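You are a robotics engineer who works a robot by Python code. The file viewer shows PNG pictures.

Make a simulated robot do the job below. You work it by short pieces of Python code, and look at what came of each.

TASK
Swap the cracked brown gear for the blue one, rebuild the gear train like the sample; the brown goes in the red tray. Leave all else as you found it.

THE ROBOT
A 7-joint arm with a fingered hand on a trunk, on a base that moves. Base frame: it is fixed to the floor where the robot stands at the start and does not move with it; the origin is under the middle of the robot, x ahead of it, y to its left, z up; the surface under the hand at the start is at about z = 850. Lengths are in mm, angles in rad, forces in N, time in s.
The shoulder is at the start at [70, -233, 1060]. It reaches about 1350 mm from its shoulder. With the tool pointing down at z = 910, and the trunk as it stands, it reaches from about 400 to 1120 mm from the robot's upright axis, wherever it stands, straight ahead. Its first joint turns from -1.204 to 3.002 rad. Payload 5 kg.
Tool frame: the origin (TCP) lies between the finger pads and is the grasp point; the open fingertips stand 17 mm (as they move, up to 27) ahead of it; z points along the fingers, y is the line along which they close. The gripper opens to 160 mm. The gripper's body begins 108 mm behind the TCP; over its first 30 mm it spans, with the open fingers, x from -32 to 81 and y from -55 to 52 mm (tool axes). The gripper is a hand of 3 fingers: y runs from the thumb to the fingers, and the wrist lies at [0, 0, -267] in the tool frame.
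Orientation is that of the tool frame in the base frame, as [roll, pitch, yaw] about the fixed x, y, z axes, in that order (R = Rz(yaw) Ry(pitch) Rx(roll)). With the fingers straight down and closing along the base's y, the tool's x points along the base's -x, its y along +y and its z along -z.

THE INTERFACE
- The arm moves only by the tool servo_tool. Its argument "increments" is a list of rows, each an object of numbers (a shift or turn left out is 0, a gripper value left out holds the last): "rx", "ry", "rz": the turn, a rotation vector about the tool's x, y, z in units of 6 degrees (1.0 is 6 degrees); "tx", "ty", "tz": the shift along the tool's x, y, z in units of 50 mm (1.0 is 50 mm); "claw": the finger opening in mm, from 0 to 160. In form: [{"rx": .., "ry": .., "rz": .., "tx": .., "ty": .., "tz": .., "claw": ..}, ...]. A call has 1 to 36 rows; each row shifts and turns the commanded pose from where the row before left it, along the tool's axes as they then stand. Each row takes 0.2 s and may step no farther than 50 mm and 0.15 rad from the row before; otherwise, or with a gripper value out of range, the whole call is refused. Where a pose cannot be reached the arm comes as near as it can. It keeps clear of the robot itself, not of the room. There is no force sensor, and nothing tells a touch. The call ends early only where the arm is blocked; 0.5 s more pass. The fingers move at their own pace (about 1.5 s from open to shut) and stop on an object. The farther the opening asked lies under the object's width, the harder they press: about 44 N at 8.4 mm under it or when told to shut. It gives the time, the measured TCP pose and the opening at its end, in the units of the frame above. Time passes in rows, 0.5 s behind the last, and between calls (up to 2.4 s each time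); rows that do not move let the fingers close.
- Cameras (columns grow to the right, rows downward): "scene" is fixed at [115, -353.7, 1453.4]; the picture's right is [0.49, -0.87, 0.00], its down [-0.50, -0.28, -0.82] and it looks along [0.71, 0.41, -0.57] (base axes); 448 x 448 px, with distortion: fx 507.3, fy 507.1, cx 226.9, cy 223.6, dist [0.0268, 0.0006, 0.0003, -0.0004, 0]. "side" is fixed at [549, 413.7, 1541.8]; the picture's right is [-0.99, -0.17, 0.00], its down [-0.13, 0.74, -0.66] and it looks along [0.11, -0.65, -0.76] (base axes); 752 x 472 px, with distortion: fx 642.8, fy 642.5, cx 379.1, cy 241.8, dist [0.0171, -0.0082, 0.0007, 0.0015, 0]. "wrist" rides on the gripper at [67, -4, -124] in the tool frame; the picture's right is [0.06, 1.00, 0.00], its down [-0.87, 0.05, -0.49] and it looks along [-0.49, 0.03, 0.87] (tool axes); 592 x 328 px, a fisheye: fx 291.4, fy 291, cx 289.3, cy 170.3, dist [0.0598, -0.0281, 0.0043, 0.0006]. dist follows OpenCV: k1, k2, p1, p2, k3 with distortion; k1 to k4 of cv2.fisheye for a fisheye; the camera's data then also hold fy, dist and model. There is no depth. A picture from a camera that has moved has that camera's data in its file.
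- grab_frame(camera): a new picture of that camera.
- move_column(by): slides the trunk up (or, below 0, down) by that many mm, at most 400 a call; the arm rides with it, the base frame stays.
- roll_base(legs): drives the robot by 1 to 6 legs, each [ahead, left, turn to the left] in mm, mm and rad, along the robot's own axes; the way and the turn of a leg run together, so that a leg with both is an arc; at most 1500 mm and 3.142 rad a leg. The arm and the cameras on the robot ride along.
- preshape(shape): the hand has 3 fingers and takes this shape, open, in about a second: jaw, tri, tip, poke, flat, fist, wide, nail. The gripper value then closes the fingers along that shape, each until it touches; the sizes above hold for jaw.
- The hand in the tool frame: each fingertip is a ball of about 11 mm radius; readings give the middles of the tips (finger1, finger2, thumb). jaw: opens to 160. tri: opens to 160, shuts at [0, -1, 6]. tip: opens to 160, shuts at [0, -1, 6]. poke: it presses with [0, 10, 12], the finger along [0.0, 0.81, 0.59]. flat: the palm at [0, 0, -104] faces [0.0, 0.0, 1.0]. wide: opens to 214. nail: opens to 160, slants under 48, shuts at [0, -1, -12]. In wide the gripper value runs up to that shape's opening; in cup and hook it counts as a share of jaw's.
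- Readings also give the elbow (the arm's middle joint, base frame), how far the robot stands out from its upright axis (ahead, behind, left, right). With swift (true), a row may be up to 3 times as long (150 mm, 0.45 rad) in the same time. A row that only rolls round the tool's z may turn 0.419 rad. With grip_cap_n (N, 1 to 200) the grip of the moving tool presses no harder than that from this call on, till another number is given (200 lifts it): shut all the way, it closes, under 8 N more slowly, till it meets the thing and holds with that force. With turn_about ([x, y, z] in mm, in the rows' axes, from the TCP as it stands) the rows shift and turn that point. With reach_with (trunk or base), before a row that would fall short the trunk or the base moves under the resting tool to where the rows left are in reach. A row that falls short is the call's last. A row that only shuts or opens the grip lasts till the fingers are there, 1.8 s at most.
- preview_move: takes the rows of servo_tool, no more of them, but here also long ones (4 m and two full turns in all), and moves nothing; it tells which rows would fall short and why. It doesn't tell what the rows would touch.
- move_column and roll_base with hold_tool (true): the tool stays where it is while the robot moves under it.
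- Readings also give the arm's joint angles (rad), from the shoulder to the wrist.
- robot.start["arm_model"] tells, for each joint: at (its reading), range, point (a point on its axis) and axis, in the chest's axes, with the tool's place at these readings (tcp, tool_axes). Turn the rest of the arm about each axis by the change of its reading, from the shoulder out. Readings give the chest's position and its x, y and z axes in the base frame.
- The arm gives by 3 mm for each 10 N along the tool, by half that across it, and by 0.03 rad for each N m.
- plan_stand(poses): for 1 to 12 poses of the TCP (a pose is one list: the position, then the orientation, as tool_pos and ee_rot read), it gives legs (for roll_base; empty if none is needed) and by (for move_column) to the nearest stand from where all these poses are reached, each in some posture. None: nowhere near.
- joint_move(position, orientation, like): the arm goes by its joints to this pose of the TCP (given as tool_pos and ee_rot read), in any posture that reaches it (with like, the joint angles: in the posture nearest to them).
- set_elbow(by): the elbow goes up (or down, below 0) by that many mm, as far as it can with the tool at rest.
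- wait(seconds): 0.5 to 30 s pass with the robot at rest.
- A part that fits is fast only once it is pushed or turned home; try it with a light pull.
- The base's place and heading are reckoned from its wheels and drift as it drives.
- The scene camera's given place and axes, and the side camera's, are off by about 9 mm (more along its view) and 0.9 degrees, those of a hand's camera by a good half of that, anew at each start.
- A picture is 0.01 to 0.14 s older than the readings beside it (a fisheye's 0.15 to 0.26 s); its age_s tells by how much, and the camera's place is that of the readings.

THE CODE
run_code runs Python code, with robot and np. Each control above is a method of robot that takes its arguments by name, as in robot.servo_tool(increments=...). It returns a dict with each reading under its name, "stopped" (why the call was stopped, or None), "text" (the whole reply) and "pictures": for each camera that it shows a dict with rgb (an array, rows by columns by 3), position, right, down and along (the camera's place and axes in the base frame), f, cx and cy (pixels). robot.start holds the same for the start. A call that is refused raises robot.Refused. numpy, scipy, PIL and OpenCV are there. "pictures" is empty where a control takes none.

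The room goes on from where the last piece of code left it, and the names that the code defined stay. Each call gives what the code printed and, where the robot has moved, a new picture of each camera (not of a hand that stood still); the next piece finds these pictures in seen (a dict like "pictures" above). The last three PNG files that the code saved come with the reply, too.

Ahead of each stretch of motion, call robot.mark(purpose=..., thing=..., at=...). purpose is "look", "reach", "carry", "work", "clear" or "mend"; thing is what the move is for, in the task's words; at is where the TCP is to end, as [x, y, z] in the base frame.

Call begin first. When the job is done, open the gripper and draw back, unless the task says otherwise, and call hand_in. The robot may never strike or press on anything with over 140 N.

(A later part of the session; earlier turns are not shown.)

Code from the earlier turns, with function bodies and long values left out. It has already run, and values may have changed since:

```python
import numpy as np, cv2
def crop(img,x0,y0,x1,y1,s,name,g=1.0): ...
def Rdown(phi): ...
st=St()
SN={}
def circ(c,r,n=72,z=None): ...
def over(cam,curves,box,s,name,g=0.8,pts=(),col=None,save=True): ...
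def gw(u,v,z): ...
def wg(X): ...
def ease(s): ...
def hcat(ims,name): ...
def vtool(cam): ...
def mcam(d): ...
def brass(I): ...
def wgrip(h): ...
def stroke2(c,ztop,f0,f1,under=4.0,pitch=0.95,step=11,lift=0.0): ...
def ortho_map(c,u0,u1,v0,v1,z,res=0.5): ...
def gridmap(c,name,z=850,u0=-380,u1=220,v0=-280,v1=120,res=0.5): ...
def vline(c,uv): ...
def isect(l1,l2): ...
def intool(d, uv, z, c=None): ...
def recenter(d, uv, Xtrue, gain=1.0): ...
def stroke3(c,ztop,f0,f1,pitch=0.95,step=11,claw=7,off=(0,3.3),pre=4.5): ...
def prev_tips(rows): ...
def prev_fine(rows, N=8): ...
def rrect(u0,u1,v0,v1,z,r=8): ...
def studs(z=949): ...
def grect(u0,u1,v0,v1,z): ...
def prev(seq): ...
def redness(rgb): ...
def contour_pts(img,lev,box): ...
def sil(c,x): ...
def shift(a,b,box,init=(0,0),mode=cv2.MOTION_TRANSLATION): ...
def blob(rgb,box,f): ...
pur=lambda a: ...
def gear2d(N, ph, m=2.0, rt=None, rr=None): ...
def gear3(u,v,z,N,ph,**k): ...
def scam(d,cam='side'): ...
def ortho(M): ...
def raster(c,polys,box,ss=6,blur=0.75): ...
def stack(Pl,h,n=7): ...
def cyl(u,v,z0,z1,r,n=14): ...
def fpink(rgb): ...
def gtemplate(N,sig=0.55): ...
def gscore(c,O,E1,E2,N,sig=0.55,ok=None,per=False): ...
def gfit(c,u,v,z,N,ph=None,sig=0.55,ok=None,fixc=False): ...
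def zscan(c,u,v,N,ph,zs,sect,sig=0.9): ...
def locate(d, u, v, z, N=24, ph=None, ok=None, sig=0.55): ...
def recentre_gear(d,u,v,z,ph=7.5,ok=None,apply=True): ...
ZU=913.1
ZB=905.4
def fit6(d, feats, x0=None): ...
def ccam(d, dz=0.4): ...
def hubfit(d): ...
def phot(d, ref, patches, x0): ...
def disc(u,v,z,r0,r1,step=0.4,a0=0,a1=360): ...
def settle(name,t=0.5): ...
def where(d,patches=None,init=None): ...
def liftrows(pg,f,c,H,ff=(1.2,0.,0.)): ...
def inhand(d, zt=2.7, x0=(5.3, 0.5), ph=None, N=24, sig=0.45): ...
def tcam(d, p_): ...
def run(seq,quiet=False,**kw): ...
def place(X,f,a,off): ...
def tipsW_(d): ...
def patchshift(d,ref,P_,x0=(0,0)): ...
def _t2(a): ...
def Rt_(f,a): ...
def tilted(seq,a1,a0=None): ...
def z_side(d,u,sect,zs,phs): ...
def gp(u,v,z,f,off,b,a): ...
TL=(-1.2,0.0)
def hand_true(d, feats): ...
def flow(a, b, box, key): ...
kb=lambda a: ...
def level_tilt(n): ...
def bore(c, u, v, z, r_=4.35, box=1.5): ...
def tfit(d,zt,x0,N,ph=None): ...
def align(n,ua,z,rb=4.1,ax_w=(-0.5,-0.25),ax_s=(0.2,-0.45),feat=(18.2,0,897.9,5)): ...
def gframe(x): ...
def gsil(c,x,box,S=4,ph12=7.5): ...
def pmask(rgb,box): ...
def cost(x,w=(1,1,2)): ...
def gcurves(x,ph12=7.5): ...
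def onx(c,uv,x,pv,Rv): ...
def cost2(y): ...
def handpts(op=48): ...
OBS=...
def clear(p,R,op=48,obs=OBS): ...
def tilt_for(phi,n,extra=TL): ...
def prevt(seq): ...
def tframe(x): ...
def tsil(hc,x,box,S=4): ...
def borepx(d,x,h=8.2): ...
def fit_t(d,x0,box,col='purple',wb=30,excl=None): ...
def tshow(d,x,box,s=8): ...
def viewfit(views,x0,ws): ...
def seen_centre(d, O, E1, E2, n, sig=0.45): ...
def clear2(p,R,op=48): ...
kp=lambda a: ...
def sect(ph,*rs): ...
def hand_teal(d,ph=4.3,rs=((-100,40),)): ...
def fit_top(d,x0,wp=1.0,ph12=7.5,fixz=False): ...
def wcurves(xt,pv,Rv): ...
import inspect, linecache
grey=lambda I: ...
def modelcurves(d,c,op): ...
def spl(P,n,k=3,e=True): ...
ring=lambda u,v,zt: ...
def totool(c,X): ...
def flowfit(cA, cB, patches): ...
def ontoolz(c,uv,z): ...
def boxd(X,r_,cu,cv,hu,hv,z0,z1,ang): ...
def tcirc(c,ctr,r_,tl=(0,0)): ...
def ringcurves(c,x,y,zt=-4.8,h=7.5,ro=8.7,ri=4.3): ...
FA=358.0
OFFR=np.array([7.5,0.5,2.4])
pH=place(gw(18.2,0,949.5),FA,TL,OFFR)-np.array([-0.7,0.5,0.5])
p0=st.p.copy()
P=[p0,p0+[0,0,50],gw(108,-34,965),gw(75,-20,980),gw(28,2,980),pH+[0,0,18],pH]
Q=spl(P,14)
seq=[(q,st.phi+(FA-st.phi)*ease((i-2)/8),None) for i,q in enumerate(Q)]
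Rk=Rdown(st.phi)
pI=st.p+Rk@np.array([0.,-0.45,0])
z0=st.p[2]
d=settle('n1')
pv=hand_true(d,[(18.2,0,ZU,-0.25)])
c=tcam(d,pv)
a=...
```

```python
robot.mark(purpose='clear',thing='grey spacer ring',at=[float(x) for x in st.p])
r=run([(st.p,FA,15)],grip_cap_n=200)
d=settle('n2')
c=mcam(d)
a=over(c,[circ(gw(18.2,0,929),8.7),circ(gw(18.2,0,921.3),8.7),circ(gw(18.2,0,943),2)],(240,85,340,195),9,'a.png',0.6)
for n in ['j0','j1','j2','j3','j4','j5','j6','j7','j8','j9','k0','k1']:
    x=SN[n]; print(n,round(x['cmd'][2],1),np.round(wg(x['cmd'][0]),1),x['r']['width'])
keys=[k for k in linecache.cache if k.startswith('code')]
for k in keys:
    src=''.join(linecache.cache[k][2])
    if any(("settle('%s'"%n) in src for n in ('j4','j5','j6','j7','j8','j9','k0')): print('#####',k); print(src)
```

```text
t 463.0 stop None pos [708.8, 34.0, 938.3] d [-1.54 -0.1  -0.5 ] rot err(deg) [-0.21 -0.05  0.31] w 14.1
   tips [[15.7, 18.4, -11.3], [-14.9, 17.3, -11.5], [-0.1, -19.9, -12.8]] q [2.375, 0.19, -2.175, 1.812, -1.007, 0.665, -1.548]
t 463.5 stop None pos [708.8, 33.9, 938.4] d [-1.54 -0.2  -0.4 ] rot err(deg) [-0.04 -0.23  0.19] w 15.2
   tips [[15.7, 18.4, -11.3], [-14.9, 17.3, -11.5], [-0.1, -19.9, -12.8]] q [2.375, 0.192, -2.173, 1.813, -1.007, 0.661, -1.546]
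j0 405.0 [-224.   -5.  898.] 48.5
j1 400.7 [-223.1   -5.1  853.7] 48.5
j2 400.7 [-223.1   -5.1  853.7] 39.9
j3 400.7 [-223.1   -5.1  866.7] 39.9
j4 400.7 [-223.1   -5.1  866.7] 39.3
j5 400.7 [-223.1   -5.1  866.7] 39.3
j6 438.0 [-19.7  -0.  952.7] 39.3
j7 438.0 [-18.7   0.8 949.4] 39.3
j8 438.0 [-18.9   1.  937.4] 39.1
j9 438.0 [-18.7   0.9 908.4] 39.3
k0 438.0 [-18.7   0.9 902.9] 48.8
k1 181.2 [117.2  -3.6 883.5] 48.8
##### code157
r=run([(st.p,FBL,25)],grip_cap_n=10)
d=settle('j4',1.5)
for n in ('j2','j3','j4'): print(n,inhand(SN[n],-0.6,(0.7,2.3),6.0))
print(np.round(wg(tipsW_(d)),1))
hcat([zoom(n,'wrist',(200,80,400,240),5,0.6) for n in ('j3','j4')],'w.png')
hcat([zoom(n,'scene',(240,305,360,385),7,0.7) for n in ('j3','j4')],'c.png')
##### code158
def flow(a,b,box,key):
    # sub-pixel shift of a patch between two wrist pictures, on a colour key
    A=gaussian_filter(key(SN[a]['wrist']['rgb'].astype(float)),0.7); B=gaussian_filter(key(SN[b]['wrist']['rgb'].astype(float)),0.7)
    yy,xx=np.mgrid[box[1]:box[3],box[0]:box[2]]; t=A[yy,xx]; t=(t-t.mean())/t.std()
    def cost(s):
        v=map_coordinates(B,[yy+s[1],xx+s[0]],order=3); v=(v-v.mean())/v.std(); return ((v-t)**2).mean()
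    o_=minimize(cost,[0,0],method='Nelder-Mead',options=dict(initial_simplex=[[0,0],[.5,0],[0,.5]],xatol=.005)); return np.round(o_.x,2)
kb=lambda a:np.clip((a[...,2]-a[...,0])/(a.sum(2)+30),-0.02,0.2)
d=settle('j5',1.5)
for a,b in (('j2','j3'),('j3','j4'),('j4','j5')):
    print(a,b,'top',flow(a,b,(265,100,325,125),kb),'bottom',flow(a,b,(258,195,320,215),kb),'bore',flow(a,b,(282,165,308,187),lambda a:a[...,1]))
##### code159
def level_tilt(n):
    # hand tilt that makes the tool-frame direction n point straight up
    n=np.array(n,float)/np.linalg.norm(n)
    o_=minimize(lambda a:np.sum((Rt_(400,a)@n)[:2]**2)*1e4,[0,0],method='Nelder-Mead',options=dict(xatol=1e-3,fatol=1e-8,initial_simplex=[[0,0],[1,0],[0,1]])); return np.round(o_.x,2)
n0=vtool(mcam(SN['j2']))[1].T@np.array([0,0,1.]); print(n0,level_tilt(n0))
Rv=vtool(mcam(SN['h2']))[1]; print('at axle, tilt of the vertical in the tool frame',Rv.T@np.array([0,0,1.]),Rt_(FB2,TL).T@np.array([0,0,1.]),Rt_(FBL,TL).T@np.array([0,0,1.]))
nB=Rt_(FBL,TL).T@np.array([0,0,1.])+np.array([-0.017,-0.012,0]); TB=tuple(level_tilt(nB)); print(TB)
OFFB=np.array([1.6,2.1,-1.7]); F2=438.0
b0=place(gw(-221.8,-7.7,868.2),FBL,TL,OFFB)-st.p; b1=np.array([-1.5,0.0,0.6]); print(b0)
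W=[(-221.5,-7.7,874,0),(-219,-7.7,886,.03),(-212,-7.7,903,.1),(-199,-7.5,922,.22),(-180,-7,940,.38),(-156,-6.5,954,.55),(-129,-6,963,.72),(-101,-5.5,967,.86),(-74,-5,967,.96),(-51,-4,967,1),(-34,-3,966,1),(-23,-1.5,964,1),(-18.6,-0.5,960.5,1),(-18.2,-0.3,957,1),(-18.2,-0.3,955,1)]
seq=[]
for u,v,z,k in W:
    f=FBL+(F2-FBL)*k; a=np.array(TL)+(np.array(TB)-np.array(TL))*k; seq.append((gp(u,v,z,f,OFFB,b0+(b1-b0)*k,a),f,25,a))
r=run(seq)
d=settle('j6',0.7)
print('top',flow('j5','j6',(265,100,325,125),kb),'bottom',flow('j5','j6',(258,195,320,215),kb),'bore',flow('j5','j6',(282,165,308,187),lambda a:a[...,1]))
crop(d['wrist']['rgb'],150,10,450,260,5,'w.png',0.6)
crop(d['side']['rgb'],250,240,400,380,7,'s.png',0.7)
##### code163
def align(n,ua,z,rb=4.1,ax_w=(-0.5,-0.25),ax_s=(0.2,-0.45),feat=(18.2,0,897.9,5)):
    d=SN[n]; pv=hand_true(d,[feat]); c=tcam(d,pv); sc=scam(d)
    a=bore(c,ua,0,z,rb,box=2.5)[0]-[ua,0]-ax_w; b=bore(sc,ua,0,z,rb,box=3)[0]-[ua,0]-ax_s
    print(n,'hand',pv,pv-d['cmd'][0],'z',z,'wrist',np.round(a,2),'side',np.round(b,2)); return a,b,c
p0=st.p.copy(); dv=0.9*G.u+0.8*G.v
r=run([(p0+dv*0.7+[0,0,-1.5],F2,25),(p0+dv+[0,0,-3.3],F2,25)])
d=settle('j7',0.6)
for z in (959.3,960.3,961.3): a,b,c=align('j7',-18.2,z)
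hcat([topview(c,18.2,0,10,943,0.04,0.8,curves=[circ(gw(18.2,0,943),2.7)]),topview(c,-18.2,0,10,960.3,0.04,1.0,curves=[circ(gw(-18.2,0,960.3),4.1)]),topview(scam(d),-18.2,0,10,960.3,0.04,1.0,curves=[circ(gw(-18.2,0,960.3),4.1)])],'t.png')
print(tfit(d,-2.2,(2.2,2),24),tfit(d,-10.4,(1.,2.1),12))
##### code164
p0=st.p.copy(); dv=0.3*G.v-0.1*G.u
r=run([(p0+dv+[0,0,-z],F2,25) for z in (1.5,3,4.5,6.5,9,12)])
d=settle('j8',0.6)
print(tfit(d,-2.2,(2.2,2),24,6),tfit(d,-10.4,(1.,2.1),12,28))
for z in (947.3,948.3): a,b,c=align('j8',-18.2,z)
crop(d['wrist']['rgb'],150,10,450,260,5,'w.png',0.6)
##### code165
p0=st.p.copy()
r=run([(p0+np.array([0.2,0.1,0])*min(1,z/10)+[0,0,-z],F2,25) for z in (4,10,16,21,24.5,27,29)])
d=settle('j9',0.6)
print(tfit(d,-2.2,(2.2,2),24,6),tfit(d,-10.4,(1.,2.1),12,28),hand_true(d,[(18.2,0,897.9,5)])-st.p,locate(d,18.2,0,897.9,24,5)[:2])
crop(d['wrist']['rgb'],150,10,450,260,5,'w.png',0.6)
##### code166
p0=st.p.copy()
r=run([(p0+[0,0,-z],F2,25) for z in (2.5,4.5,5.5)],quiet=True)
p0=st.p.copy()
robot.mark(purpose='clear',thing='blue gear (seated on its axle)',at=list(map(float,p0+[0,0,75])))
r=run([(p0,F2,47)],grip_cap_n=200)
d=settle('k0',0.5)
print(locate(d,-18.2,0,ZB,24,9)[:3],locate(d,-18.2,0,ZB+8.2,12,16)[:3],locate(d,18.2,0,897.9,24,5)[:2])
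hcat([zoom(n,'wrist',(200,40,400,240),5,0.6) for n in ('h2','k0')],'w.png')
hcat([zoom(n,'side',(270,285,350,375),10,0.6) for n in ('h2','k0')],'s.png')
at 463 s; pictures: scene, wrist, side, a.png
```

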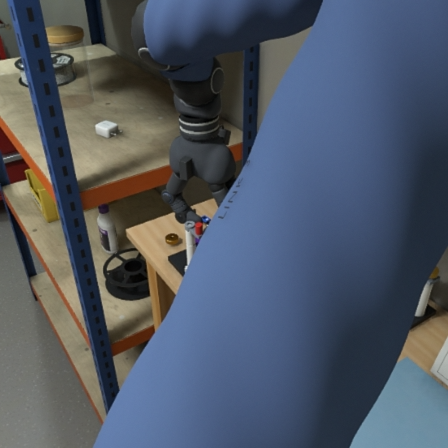

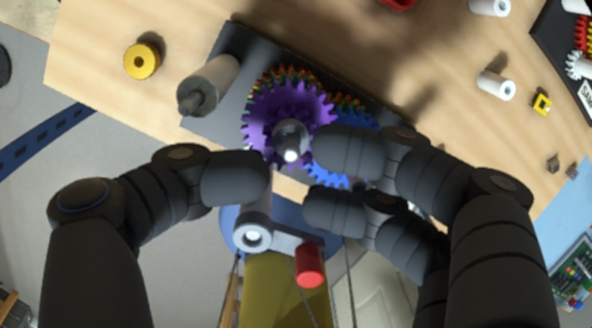

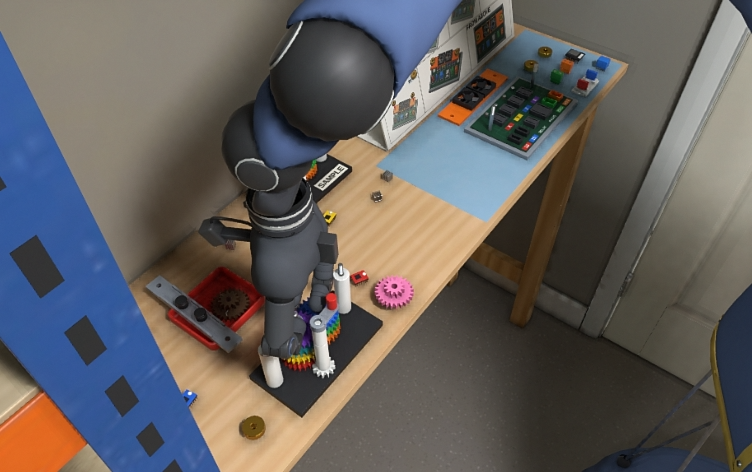

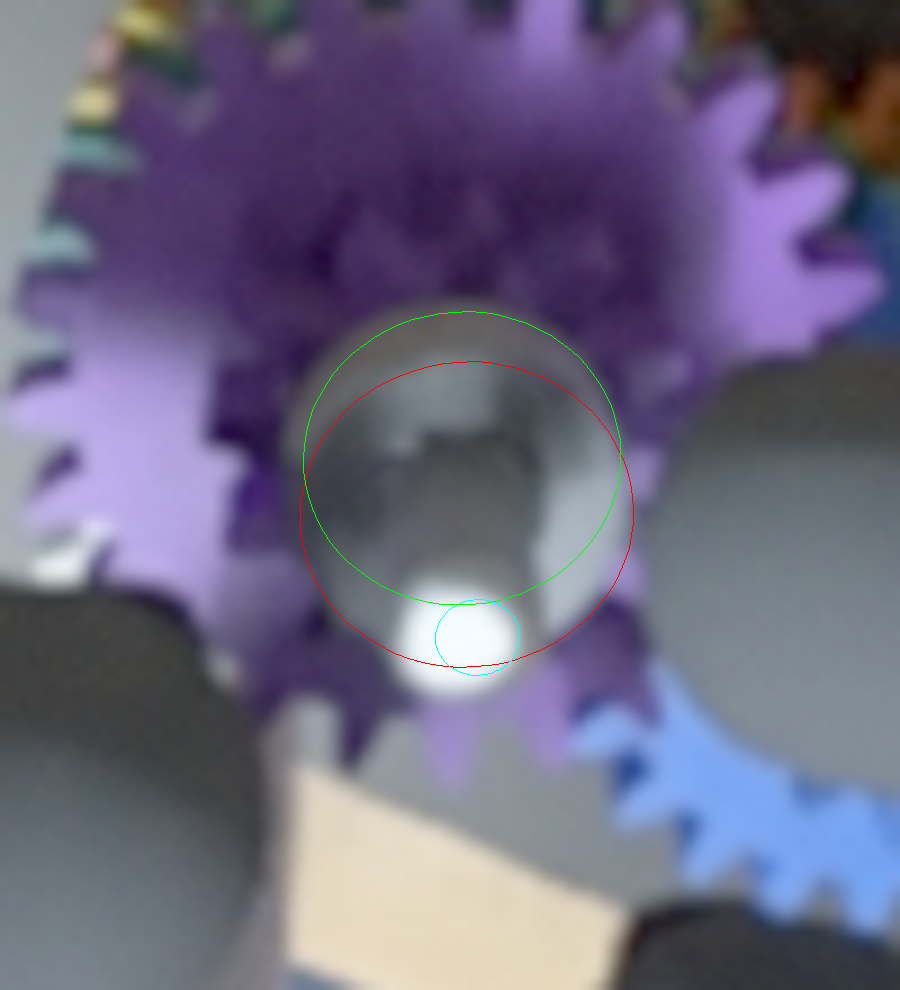

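```python
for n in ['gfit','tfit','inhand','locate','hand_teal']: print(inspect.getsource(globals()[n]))
sc=scam(SN['m8']); print('pink side',gfit(sc,-120.6,41.5,869.5,24,12))
OBS['pillarB']=(-65.8,0,10,930); OBS['reddrv']=(-120,-14,13,862); OBS['spacer1']=(18.2,0,8.8,929)
for f in (378.9,393.9,408.9,423.9):
    R=Rt_(f,TL); p=gw(-120.6,41.5,869.5)-R@np.array([0.7,2.2,-2.3]); o=clear2(p,R,50); o.pop('_i'); k=sorted(o,key=o.get)[:3]; print(f,[(a,float(round(o[a],1))) for a in k])
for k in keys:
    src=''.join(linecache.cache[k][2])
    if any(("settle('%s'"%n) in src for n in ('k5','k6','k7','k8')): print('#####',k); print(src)
```

```text
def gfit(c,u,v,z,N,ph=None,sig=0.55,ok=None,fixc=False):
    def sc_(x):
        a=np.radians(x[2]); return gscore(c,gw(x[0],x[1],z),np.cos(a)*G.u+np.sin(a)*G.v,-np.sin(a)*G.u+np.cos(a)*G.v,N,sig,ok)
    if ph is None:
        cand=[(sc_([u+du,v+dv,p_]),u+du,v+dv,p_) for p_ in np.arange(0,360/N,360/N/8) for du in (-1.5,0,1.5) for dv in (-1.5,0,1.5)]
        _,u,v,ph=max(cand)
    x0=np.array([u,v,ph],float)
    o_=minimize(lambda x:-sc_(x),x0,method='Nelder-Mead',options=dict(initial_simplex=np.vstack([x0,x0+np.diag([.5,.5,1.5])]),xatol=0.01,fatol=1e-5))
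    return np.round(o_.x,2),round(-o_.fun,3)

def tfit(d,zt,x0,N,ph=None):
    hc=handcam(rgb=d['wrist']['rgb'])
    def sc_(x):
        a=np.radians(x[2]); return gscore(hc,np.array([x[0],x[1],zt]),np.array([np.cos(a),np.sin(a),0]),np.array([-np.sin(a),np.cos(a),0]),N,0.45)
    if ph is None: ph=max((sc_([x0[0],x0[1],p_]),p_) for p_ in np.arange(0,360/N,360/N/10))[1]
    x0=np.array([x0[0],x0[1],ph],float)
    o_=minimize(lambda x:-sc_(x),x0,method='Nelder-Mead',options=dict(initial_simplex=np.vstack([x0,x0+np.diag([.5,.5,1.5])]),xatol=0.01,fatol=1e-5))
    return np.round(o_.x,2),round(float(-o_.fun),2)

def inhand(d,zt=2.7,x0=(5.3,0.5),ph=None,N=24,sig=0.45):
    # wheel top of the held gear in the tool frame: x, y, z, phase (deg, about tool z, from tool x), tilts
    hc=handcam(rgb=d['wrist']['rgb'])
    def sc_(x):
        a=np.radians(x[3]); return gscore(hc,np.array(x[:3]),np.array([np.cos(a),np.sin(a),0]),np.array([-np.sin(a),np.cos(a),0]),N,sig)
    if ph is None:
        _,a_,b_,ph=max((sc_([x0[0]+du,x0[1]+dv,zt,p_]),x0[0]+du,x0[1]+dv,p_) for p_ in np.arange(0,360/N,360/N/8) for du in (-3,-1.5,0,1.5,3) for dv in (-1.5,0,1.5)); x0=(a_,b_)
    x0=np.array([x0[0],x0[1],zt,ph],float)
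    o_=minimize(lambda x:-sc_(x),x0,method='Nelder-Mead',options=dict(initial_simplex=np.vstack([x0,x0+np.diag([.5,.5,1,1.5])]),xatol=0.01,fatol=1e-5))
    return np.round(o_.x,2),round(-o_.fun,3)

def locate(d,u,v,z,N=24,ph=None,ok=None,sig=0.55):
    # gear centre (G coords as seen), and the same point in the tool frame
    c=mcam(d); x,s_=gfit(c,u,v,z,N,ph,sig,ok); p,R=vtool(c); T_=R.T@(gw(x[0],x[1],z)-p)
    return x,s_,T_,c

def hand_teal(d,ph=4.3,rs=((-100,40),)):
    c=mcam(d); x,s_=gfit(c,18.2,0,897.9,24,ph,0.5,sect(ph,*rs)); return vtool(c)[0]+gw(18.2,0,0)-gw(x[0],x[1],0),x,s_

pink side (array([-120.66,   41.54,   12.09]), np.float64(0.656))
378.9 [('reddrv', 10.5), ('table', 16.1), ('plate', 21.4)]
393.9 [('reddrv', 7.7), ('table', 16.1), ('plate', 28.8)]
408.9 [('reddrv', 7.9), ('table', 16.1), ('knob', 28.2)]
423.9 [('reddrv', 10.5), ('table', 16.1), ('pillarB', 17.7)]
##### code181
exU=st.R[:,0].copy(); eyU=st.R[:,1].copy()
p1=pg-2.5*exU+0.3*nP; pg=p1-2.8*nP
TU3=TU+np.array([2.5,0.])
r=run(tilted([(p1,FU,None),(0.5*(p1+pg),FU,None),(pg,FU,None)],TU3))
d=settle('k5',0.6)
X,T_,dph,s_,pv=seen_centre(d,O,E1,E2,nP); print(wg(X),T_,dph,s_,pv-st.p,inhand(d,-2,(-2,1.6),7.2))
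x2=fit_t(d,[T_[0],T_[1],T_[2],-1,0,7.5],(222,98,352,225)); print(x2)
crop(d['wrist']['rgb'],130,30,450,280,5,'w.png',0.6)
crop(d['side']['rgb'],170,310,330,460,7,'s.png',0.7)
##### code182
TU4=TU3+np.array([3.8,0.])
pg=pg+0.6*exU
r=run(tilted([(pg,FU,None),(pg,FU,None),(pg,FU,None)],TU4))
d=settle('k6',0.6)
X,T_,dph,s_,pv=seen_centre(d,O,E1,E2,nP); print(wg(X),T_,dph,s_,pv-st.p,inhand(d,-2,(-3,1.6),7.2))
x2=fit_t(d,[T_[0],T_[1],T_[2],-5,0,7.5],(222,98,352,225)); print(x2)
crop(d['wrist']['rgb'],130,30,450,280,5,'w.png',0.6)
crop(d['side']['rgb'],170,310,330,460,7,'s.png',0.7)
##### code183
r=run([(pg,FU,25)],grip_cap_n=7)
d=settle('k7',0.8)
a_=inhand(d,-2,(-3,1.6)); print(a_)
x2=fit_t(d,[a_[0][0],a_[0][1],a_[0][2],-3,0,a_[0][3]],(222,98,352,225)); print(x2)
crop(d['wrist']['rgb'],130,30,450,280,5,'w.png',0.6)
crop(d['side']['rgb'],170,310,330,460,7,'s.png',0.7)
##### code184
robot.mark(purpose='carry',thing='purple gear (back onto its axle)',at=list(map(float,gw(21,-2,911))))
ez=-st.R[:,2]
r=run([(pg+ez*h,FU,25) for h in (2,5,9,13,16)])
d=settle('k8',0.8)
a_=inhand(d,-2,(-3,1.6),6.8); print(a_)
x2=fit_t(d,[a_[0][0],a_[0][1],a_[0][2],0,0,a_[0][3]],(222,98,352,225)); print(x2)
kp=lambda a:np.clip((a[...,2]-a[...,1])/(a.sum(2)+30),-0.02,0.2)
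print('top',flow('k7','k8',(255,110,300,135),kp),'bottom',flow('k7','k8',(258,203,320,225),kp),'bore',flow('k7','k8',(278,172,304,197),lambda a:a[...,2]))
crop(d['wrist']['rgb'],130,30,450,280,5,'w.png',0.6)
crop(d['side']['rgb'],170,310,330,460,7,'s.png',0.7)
at 463 s; pictures: none, as the robot has not moved
```

```python
FK=408.9; OFFK=np.array([0.5,1.8,-2.3])
pK=place(gw(-120.66,41.54,869.5),FK,TL,OFFK)-np.array([-0.9,0.2,0.0])
pH=pK+[0,0,12]
p0=st.p.copy()
P=[p0,p0+[0,0,25],gw(12,-2,982),gw(-40,-8,988),gw(-105,25,975),pH+[0,0,55],pH+[0,0,25],pH]
Q=spl(P,15); seq=[]
cl=[15,15,15,15,20,26,32,38,43,47,47,47,47,47,47]
for i,q in enumerate(Q): seq.append((q,st.phi+(FK-st.phi)*ease((i-4)/8),cl[i]))
for row in seq:
    o=clear2(row[0],Rt_(row[1],TL),row[2]+2); o.pop('_i'); k=sorted(o,key=o.get)[:2]
    print(np.round(wg(row[0]),1),round(row[1]),[(a,float(round(o[a],1))) for a in k])
print(prevt(seq))
```

```text
[ 15.6   6.1 949. ] 358 [('knob', 6.5), ('crank', 7.4)]
[ 14.5   4.7 961.9] 358 [('knob', 7.9), ('crank', 13.2)]
[  8.4   0.6 975.4] 358 [('knob', 16.4), ('crank', 23.9)]
[ -7.   -3.4 982.7] 358 [('knob', 25.4), ('crank', 31.5)]
[-26.1  -3.9 985. ] 358 [('knob', 22.2), ('crank', 34.7)]
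[-46.1  -0.5 984.6] 362 [('knob', 17.6), ('studB', 34.1)]
[-65.8   6.4 981.8] 368 [('knob', 16.9), ('studB', 35.5)]
[-84.5  15.3 976.6] 376 [('knob', 27.7), ('studB', 36.5)]
[-100.7   25.   967.4] 383 [('studB', 40.7), ('pillarB', 47.1)]
[-111.9   33.5  952.8] 391 [('studB', 40.7), ('pillarB', 43.6)]
[-117.5   39.2  935.4] 399 [('pillarB', 35.2), ('studB', 38.6)]
[-119.8   41.6  918. ] 405 [('pillarB', 29.9), ('studB', 36.9)]
[-120.4   42.3  902.4] 409 [('pillarB', 27.7), ('studB', 34.7)]
[-120.5   42.5  889.3] 409 [('pillarB', 27.9), ('reddrv', 29.0)]
[-120.5   42.5  879.2] 409 [('reddrv', 19.2), ('pillarB', 27.9)]
every row is in reach
fingertips at the last pose, as now bent (base frame): [[639.0, -73.0, 890.0], [619.0, -95.0, 891.0], [601.0, -60.0, 891.0]]
at 463 s; pictures: scene, wrist, side
```

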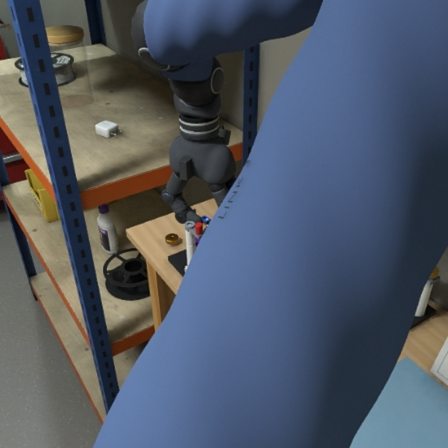

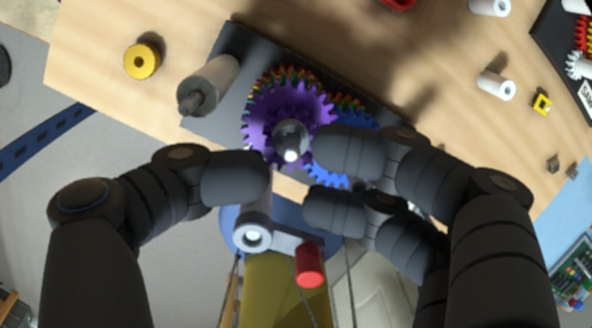

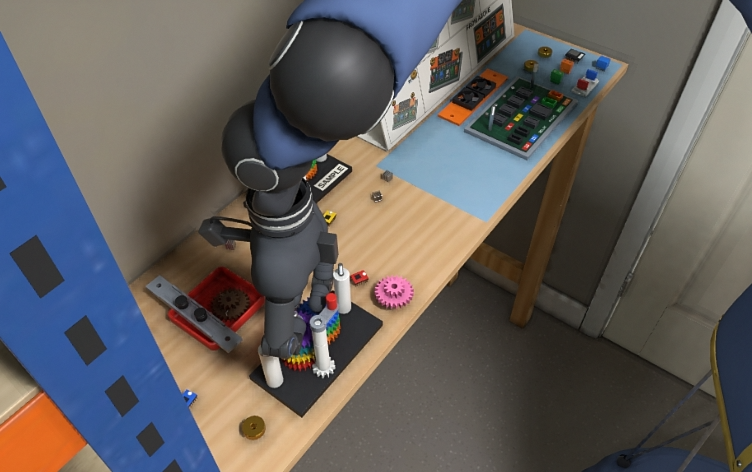

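```python
robot.mark(purpose='reach',thing='pink gear',at=[float(x) for x in pK])
r=run(seq)
d=settle('n3')
x,s_,T_,c=locate(d,-120.66,41.54,869.5,24,12.1); print(x,s_,T_,vtool(c)[0]-st.p)
print(inhand(d,T_[2],T_[:2]))
print(locate(d,-120.66,41.54,877.7,12)[:3])
crop(d['wrist']['rgb'],150,30,450,260,5,'a.png',0.6)
sc=scam(d); print('purple',gfit(sc,18.2,0,ZU,24,0),gfit(sc,18.2,0,ZU+8.2,12,22.6),'blue',gfit(sc,-18.2,0,ZB,24,8))
over(sc,[circ(gw(18.2,0,929),8.7),circ(gw(18.2,0,943),2),circ(gw(-18.2,0,943),2)],(255,275,365,385),9,'b.png',0.7)
```

```text
t 466.9 stop None pos [614.3, -73.7, 877.3] d [-2.34 -2.5  -1.9 ] rot err(deg) [ 0.11 -0.14  0.02] w 49.1
   tips [[14.7, 33.9, -10.9], [-14.7, 34.8, -11.1], [-0.3, -34.9, -13.6]] q [2.398, 0.403, -2.21, 2.157, -0.965, 0.466, -2.339]
t 467.4 stop None pos [615.0, -73.0, 879.1] d [-1.64 -1.8  -0.1 ] rot err(deg) [ 0.15 -0.18  0.02] w 49.1
   tips [[14.7, 33.9, -10.9], [-14.7, 34.8, -11.1], [-0.3, -34.9, -13.6]] q [2.398, 0.405, -2.21, 2.157, -0.963, 0.466, -2.339]
[-120.14   40.24   11.97] 0.665 [0.52 1.81 8.97] [ 0.26  0.18 -0.78]
(array([-0.27,  1.89, 10.55,  3.39]), np.float64(0.666))
(array([-120.63,   40.25,   19.46]), np.float64(0.658), array([0.09, 2.13, 0.77]))
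purple (array([18.34,  0.16,  0.23]), np.float64(0.504)) (array([19.69,  0.37, 28.59]), np.float64(0.23)) blue (array([-17.09,   0.08,   8.19]), np.float64(0.332))
at 467 s; pictures: scene, wrist, side, a.png, b.png
```

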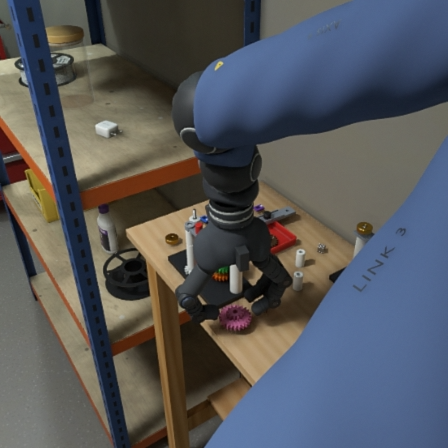

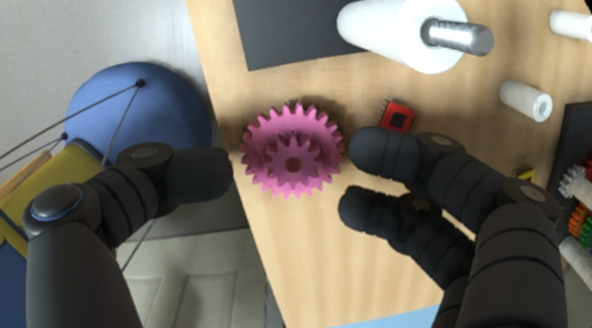

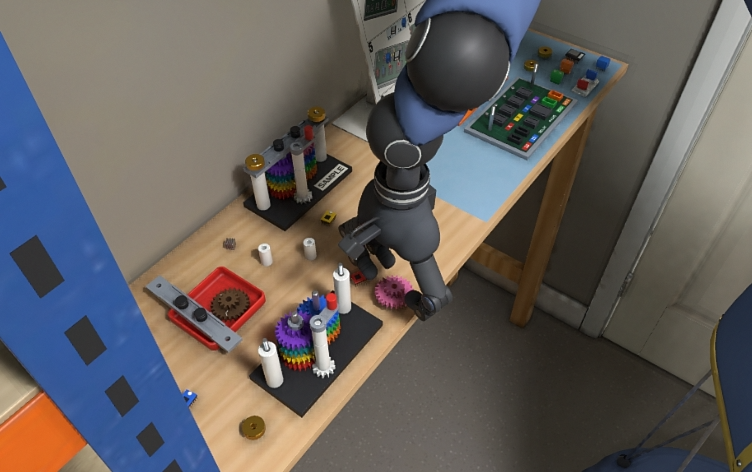

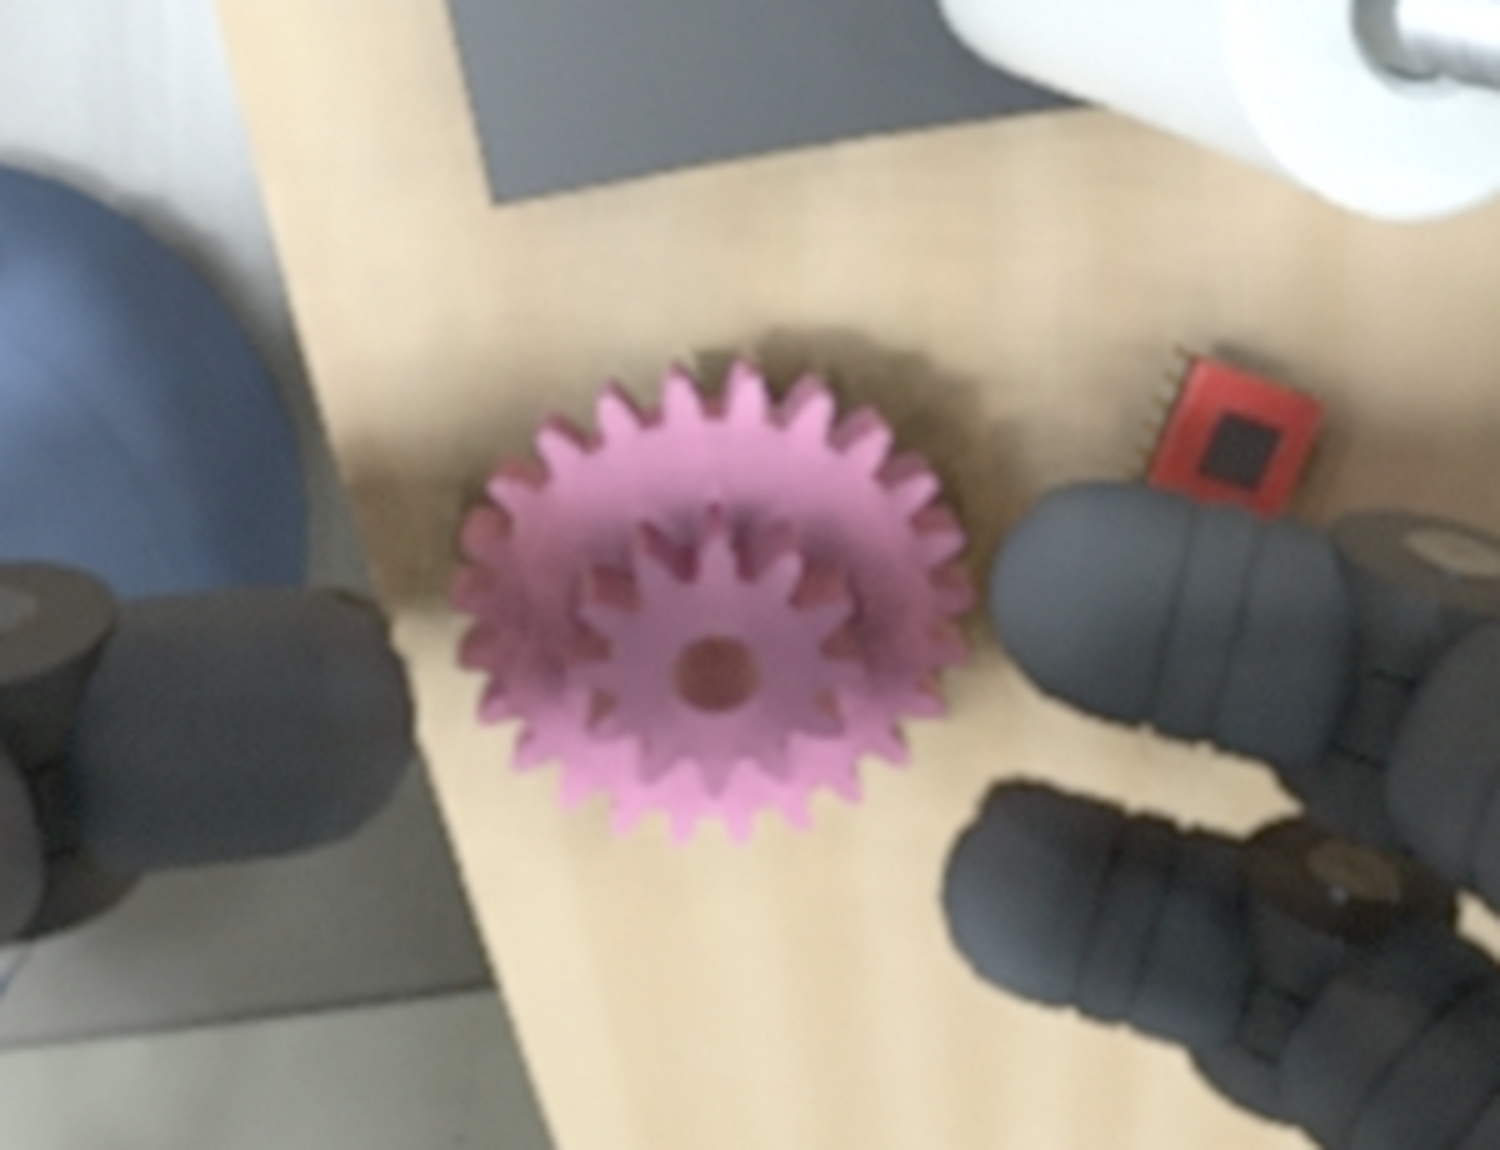

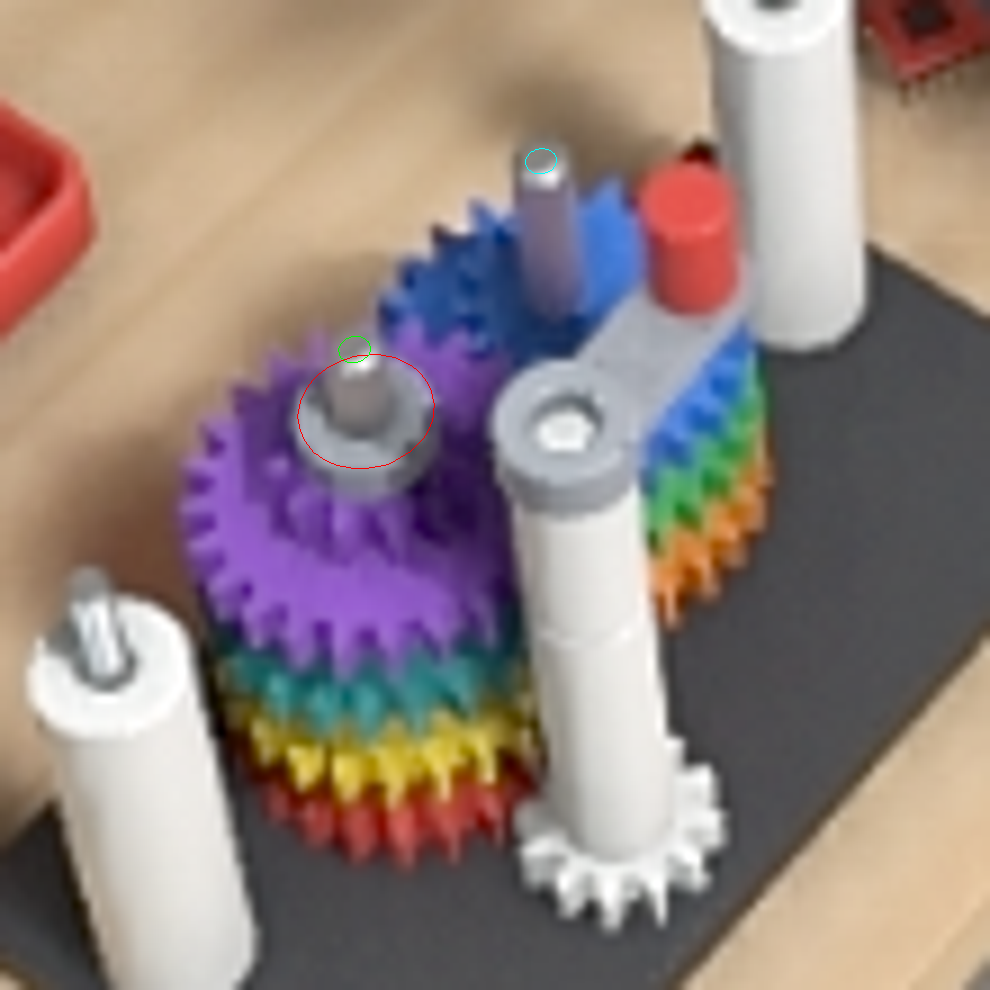

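```python
p0=st.p.copy(); pK=p0+[0,0,-11.9]
r=run([(p0+[0,0,-z],FK,None) for z in (3,7,10,11.9)],quiet=True)
d=settle('n4')
x,s_,T_,c=locate(d,-120.66,41.54,869.5,24,12.1); print(x,s_,T_,vtool(c)[0]-st.p)
a_=inhand(d,T_[2],T_[:2],3.4); print(a_)
if abs(T_[0])<2 and abs(T_[1]-2)<1.5 and abs(0.5*(T_[2]+a_[0][2])+2.3)<1.2:
    r=run([(pK,FK,25)],grip_cap_n=7)
    d=settle('n5',0.8)
    print(inhand(d,-2.3,(0.3,2),3.4),locate(d,-120.66,41.54,869.5,24,12.1)[:3])
crop(d['wrist']['rgb'],150,30,450,260,5,'a.png',0.6)
crop(d['side']['rgb'],330,230,470,340,8,'b.png',0.7)
```

```text
t 469.0 stop None pos [616.2, -71.9, 866.4] d [-0.44 -0.7  -0.9 ] rot err(deg) [ 0.15 -0.18 -0.1 ] w 49.1
   tips [[14.7, 33.9, -10.9], [-14.7, 34.8, -11.1], [-0.3, -34.9, -13.6]] q [2.381, 0.4, -2.213, 2.159, -0.96, 0.445, -2.335]
[-121.11   40.82   12.02] 0.634 [-0.73  1.69 -3.14] [ 0.48  0.29 -0.97]
(array([-1.66,  1.76, -1.58,  3.34]), np.float64(0.637))
t 469.8 stop None pos [616.2, -71.9, 866.3] d [-0.44 -0.7  -1.  ] rot err(deg) [ 0.11 -0.14 -0.1 ] w 39.0
   tips [[15.0, 29.3, -11.7], [-15.4, 31.2, -10.7], [-0.3, -32.7, -12.9]] q [2.381, 0.401, -2.213, 2.159, -0.96, 0.445, -2.335]
t 470.6 stop None pos [616.2, -71.9, 866.4] d [-0.44 -0.7  -0.9 ] rot err(deg) [ 0.15 -0.18 -0.1 ] w 39.0
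   tips [[15.0, 29.3, -11.7], [-15.4, 31.2, -10.7], [-0.3, -32.7, -12.9]] q [2.381, 0.4, -2.213, 2.159, -0.96, 0.445, -2.335]
(array([-1.9 ,  1.68, -1.92,  8.19]), np.float64(0.546)) (array([-120.9 ,   42.38,   10.92]), np.float64(0.282), array([-0.92,  0.11, -3.17]))
at 471 s; pictures: scene, wrist, side, a.png, b.png
```

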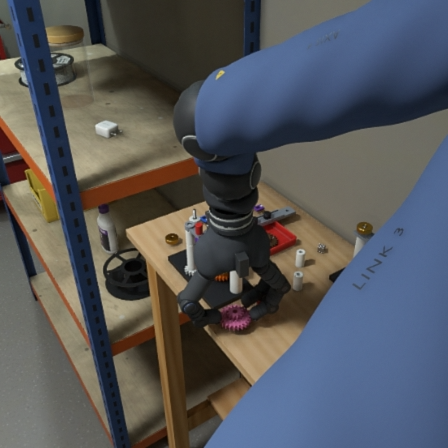

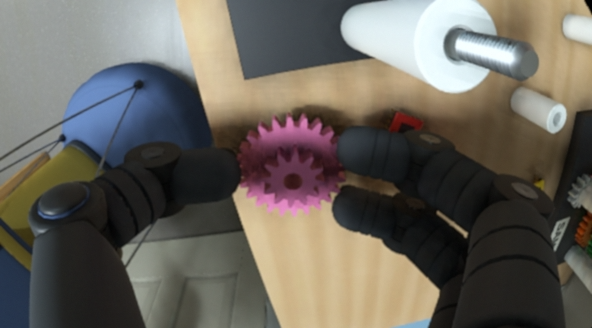

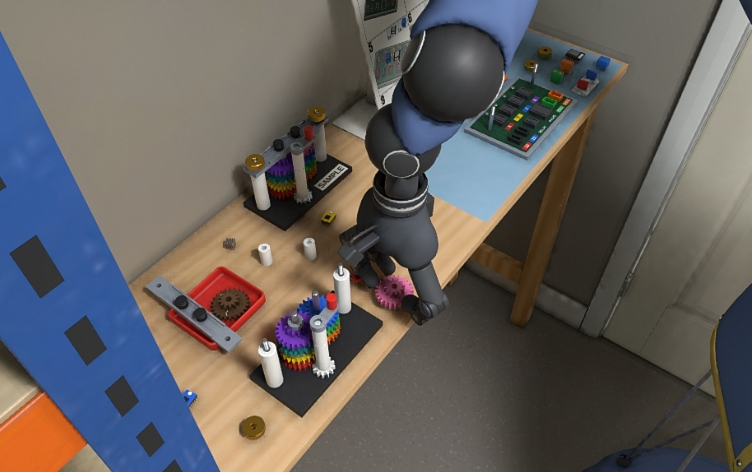

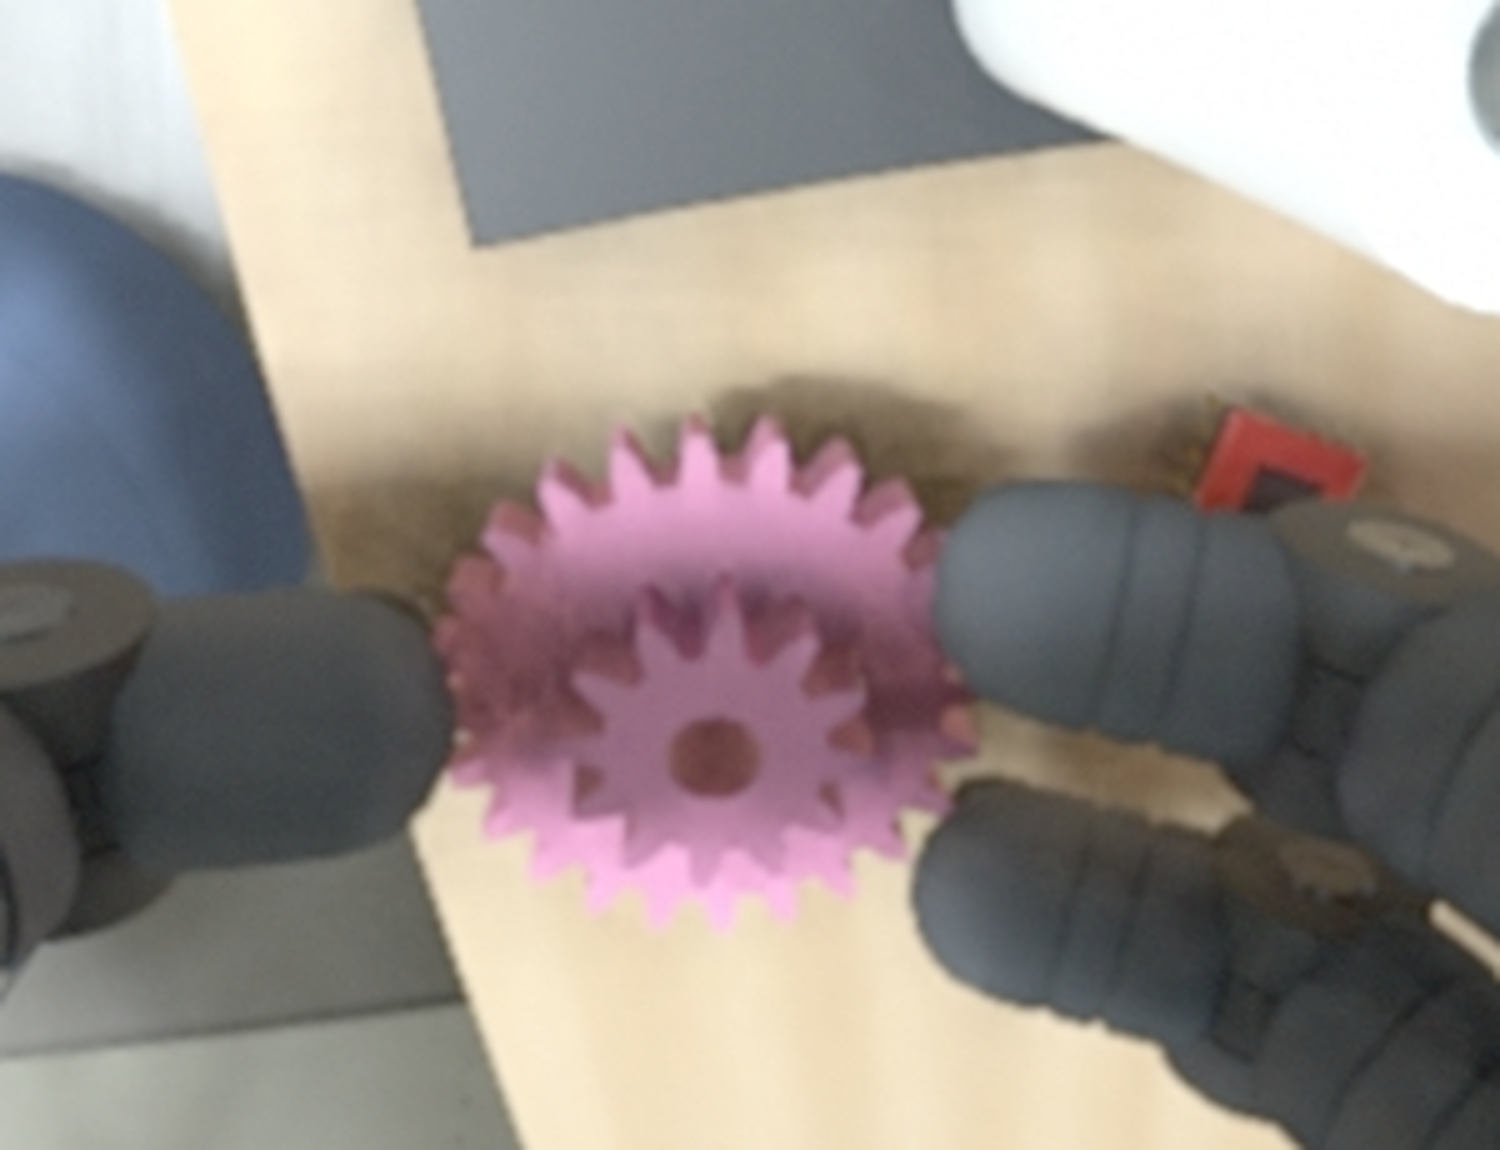

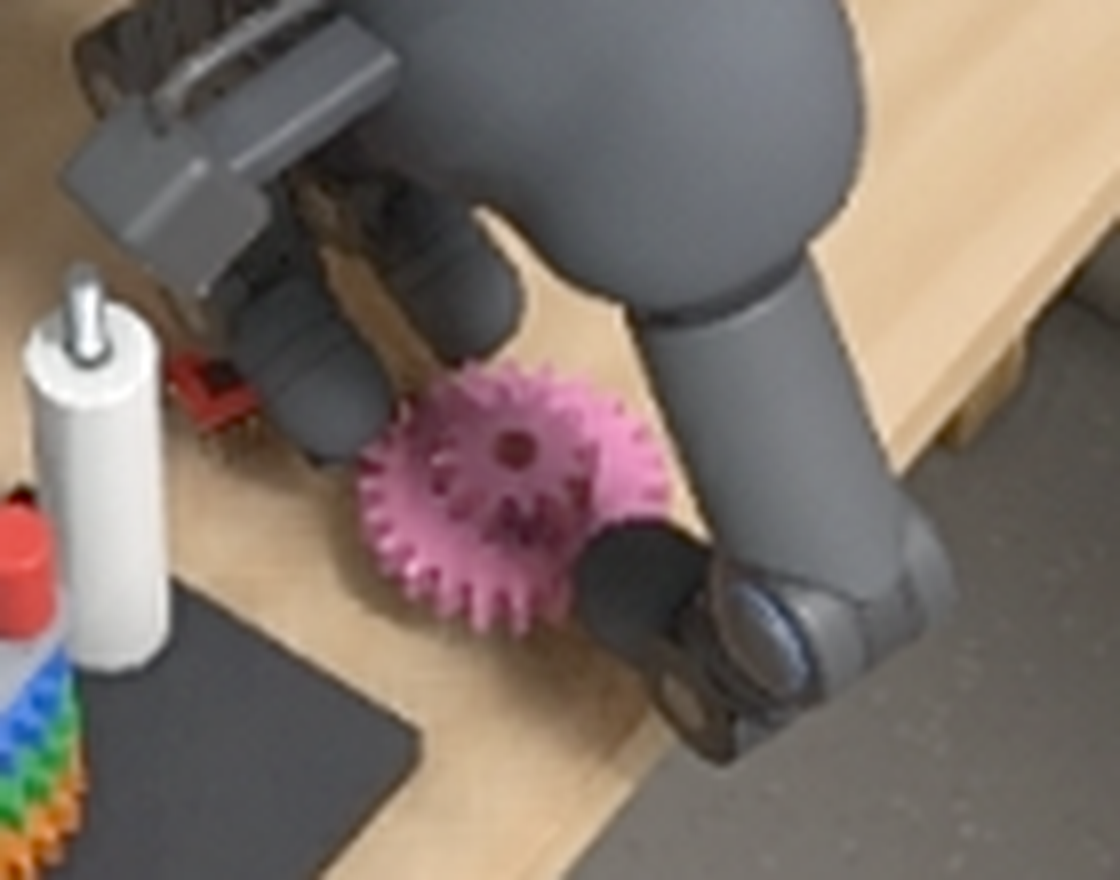

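```python
robot.mark(purpose='carry',thing='pink gear (back onto its axle)',at=[float(x) for x in gw(-18.2,0,918)])
r=run([(pK+[0,0,h],FK,25) for h in (2,5,9,14)])
d=settle('n6',0.8)
a_=inhand(d,-2,(-1.8,1.7),8.2); print(a_)
for n in ('n4','n5','n6'):
    print(n,tfit(SN[n],-2.3,(-1.6,1.7),24),tfit(SN[n],-10.5,(-1.6,1.7),12),fit_t(SN[n],[-1.6,1.7,-2.3,0,0,3.4 if n=='n4' else 8.2],(232,105,352,222)))
kp=lambda a:np.clip((a[...,0]-a[...,1])/(a.sum(2)+30),-0.02,0.25)
print('top',flow('n5','n6',(262,110,322,135),kp),'bottom',flow('n5','n6',(262,200,322,220),kp),'bore',flow('n5','n6',(280,168,306,194),lambda a:a[...,2]))
print([ (n,SN[n]['cmd'][2],SN[n]['r']['joint angles']) for n in ('j7','d5','d9')])
crop(d['wrist']['rgb'],150,30,450,260,5,'a.png',0.6)
crop(d['side']['rgb'],330,230,470,340,8,'b.png',0.7)
```

```text
t 471.8 stop None pos [615.8, -72.4, 881.0] d [-0.84 -1.2  -0.3 ] rot err(deg) [ 0.15 -0.18 -0.1 ] w 39.0
   tips [[15.0, 29.3, -11.7], [-15.4, 31.2, -10.7], [-0.3, -32.7, -12.9]] q [2.396, 0.405, -2.203, 2.155, -0.97, 0.468, -2.339]
t 472.6 stop None pos [615.7, -72.2, 880.9] d [-0.94 -1.   -0.4 ] rot err(deg) [ 0.15 -0.18 -0.1 ] w 39.0
   tips [[15.0, 29.3, -11.7], [-15.4, 31.2, -10.7], [-0.3, -32.7, -12.9]] q [2.396, 0.405, -2.203, 2.155, -0.97, 0.468, -2.339]
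(array([-2.16,  1.74, -1.29,  8.12]), np.float64(0.529))
n4 (array([-1.24,  1.71,  3.32]), 0.63) (array([-1.75,  2.04, 25.72]), 0.7) (array([-4.2 ,  2.15,  0.47,  2.68,  5.41,  3.42]), 69.2, array([0.33, 2.65]))
n5 (array([-1.69,  1.66,  8.19]), 0.54) (array([-1.9 ,  1.95,  0.6 ]), 0.69) (array([-4.35,  1.99,  0.3 ,  1.09,  4.38,  8.05]), 68.5, array([-0.25,  2.63]))
n6 (array([-1.6 ,  1.69,  8.13]), 0.53) (array([-1.92,  1.96,  0.61]), 0.69) (array([-4.17,  1.99,  0.73,  1.9 ,  3.98,  8.12]), 61.5, array([0.02, 1.7 ]))
top [ 0.15 -0.2 ] bottom [ 0.02 -0.02] bore [0.   0.13]
[('j7', np.float64(438.01763618189705), [2.356, 0.281, -2.11, 1.861, -1.103, 0.623, -2.983]), ('d5', np.float64(445.1796086210325), [2.587, 0.138, -2.435, 1.892, -0.649, 0.761, -2.965]), ('d9', np.float64(445.1796086210325), [2.536, 0.129, -2.45, 1.915, -0.623, 0.689, -2.944])]
at 473 s; pictures: scene, wrist, side, a.png, b.png
```

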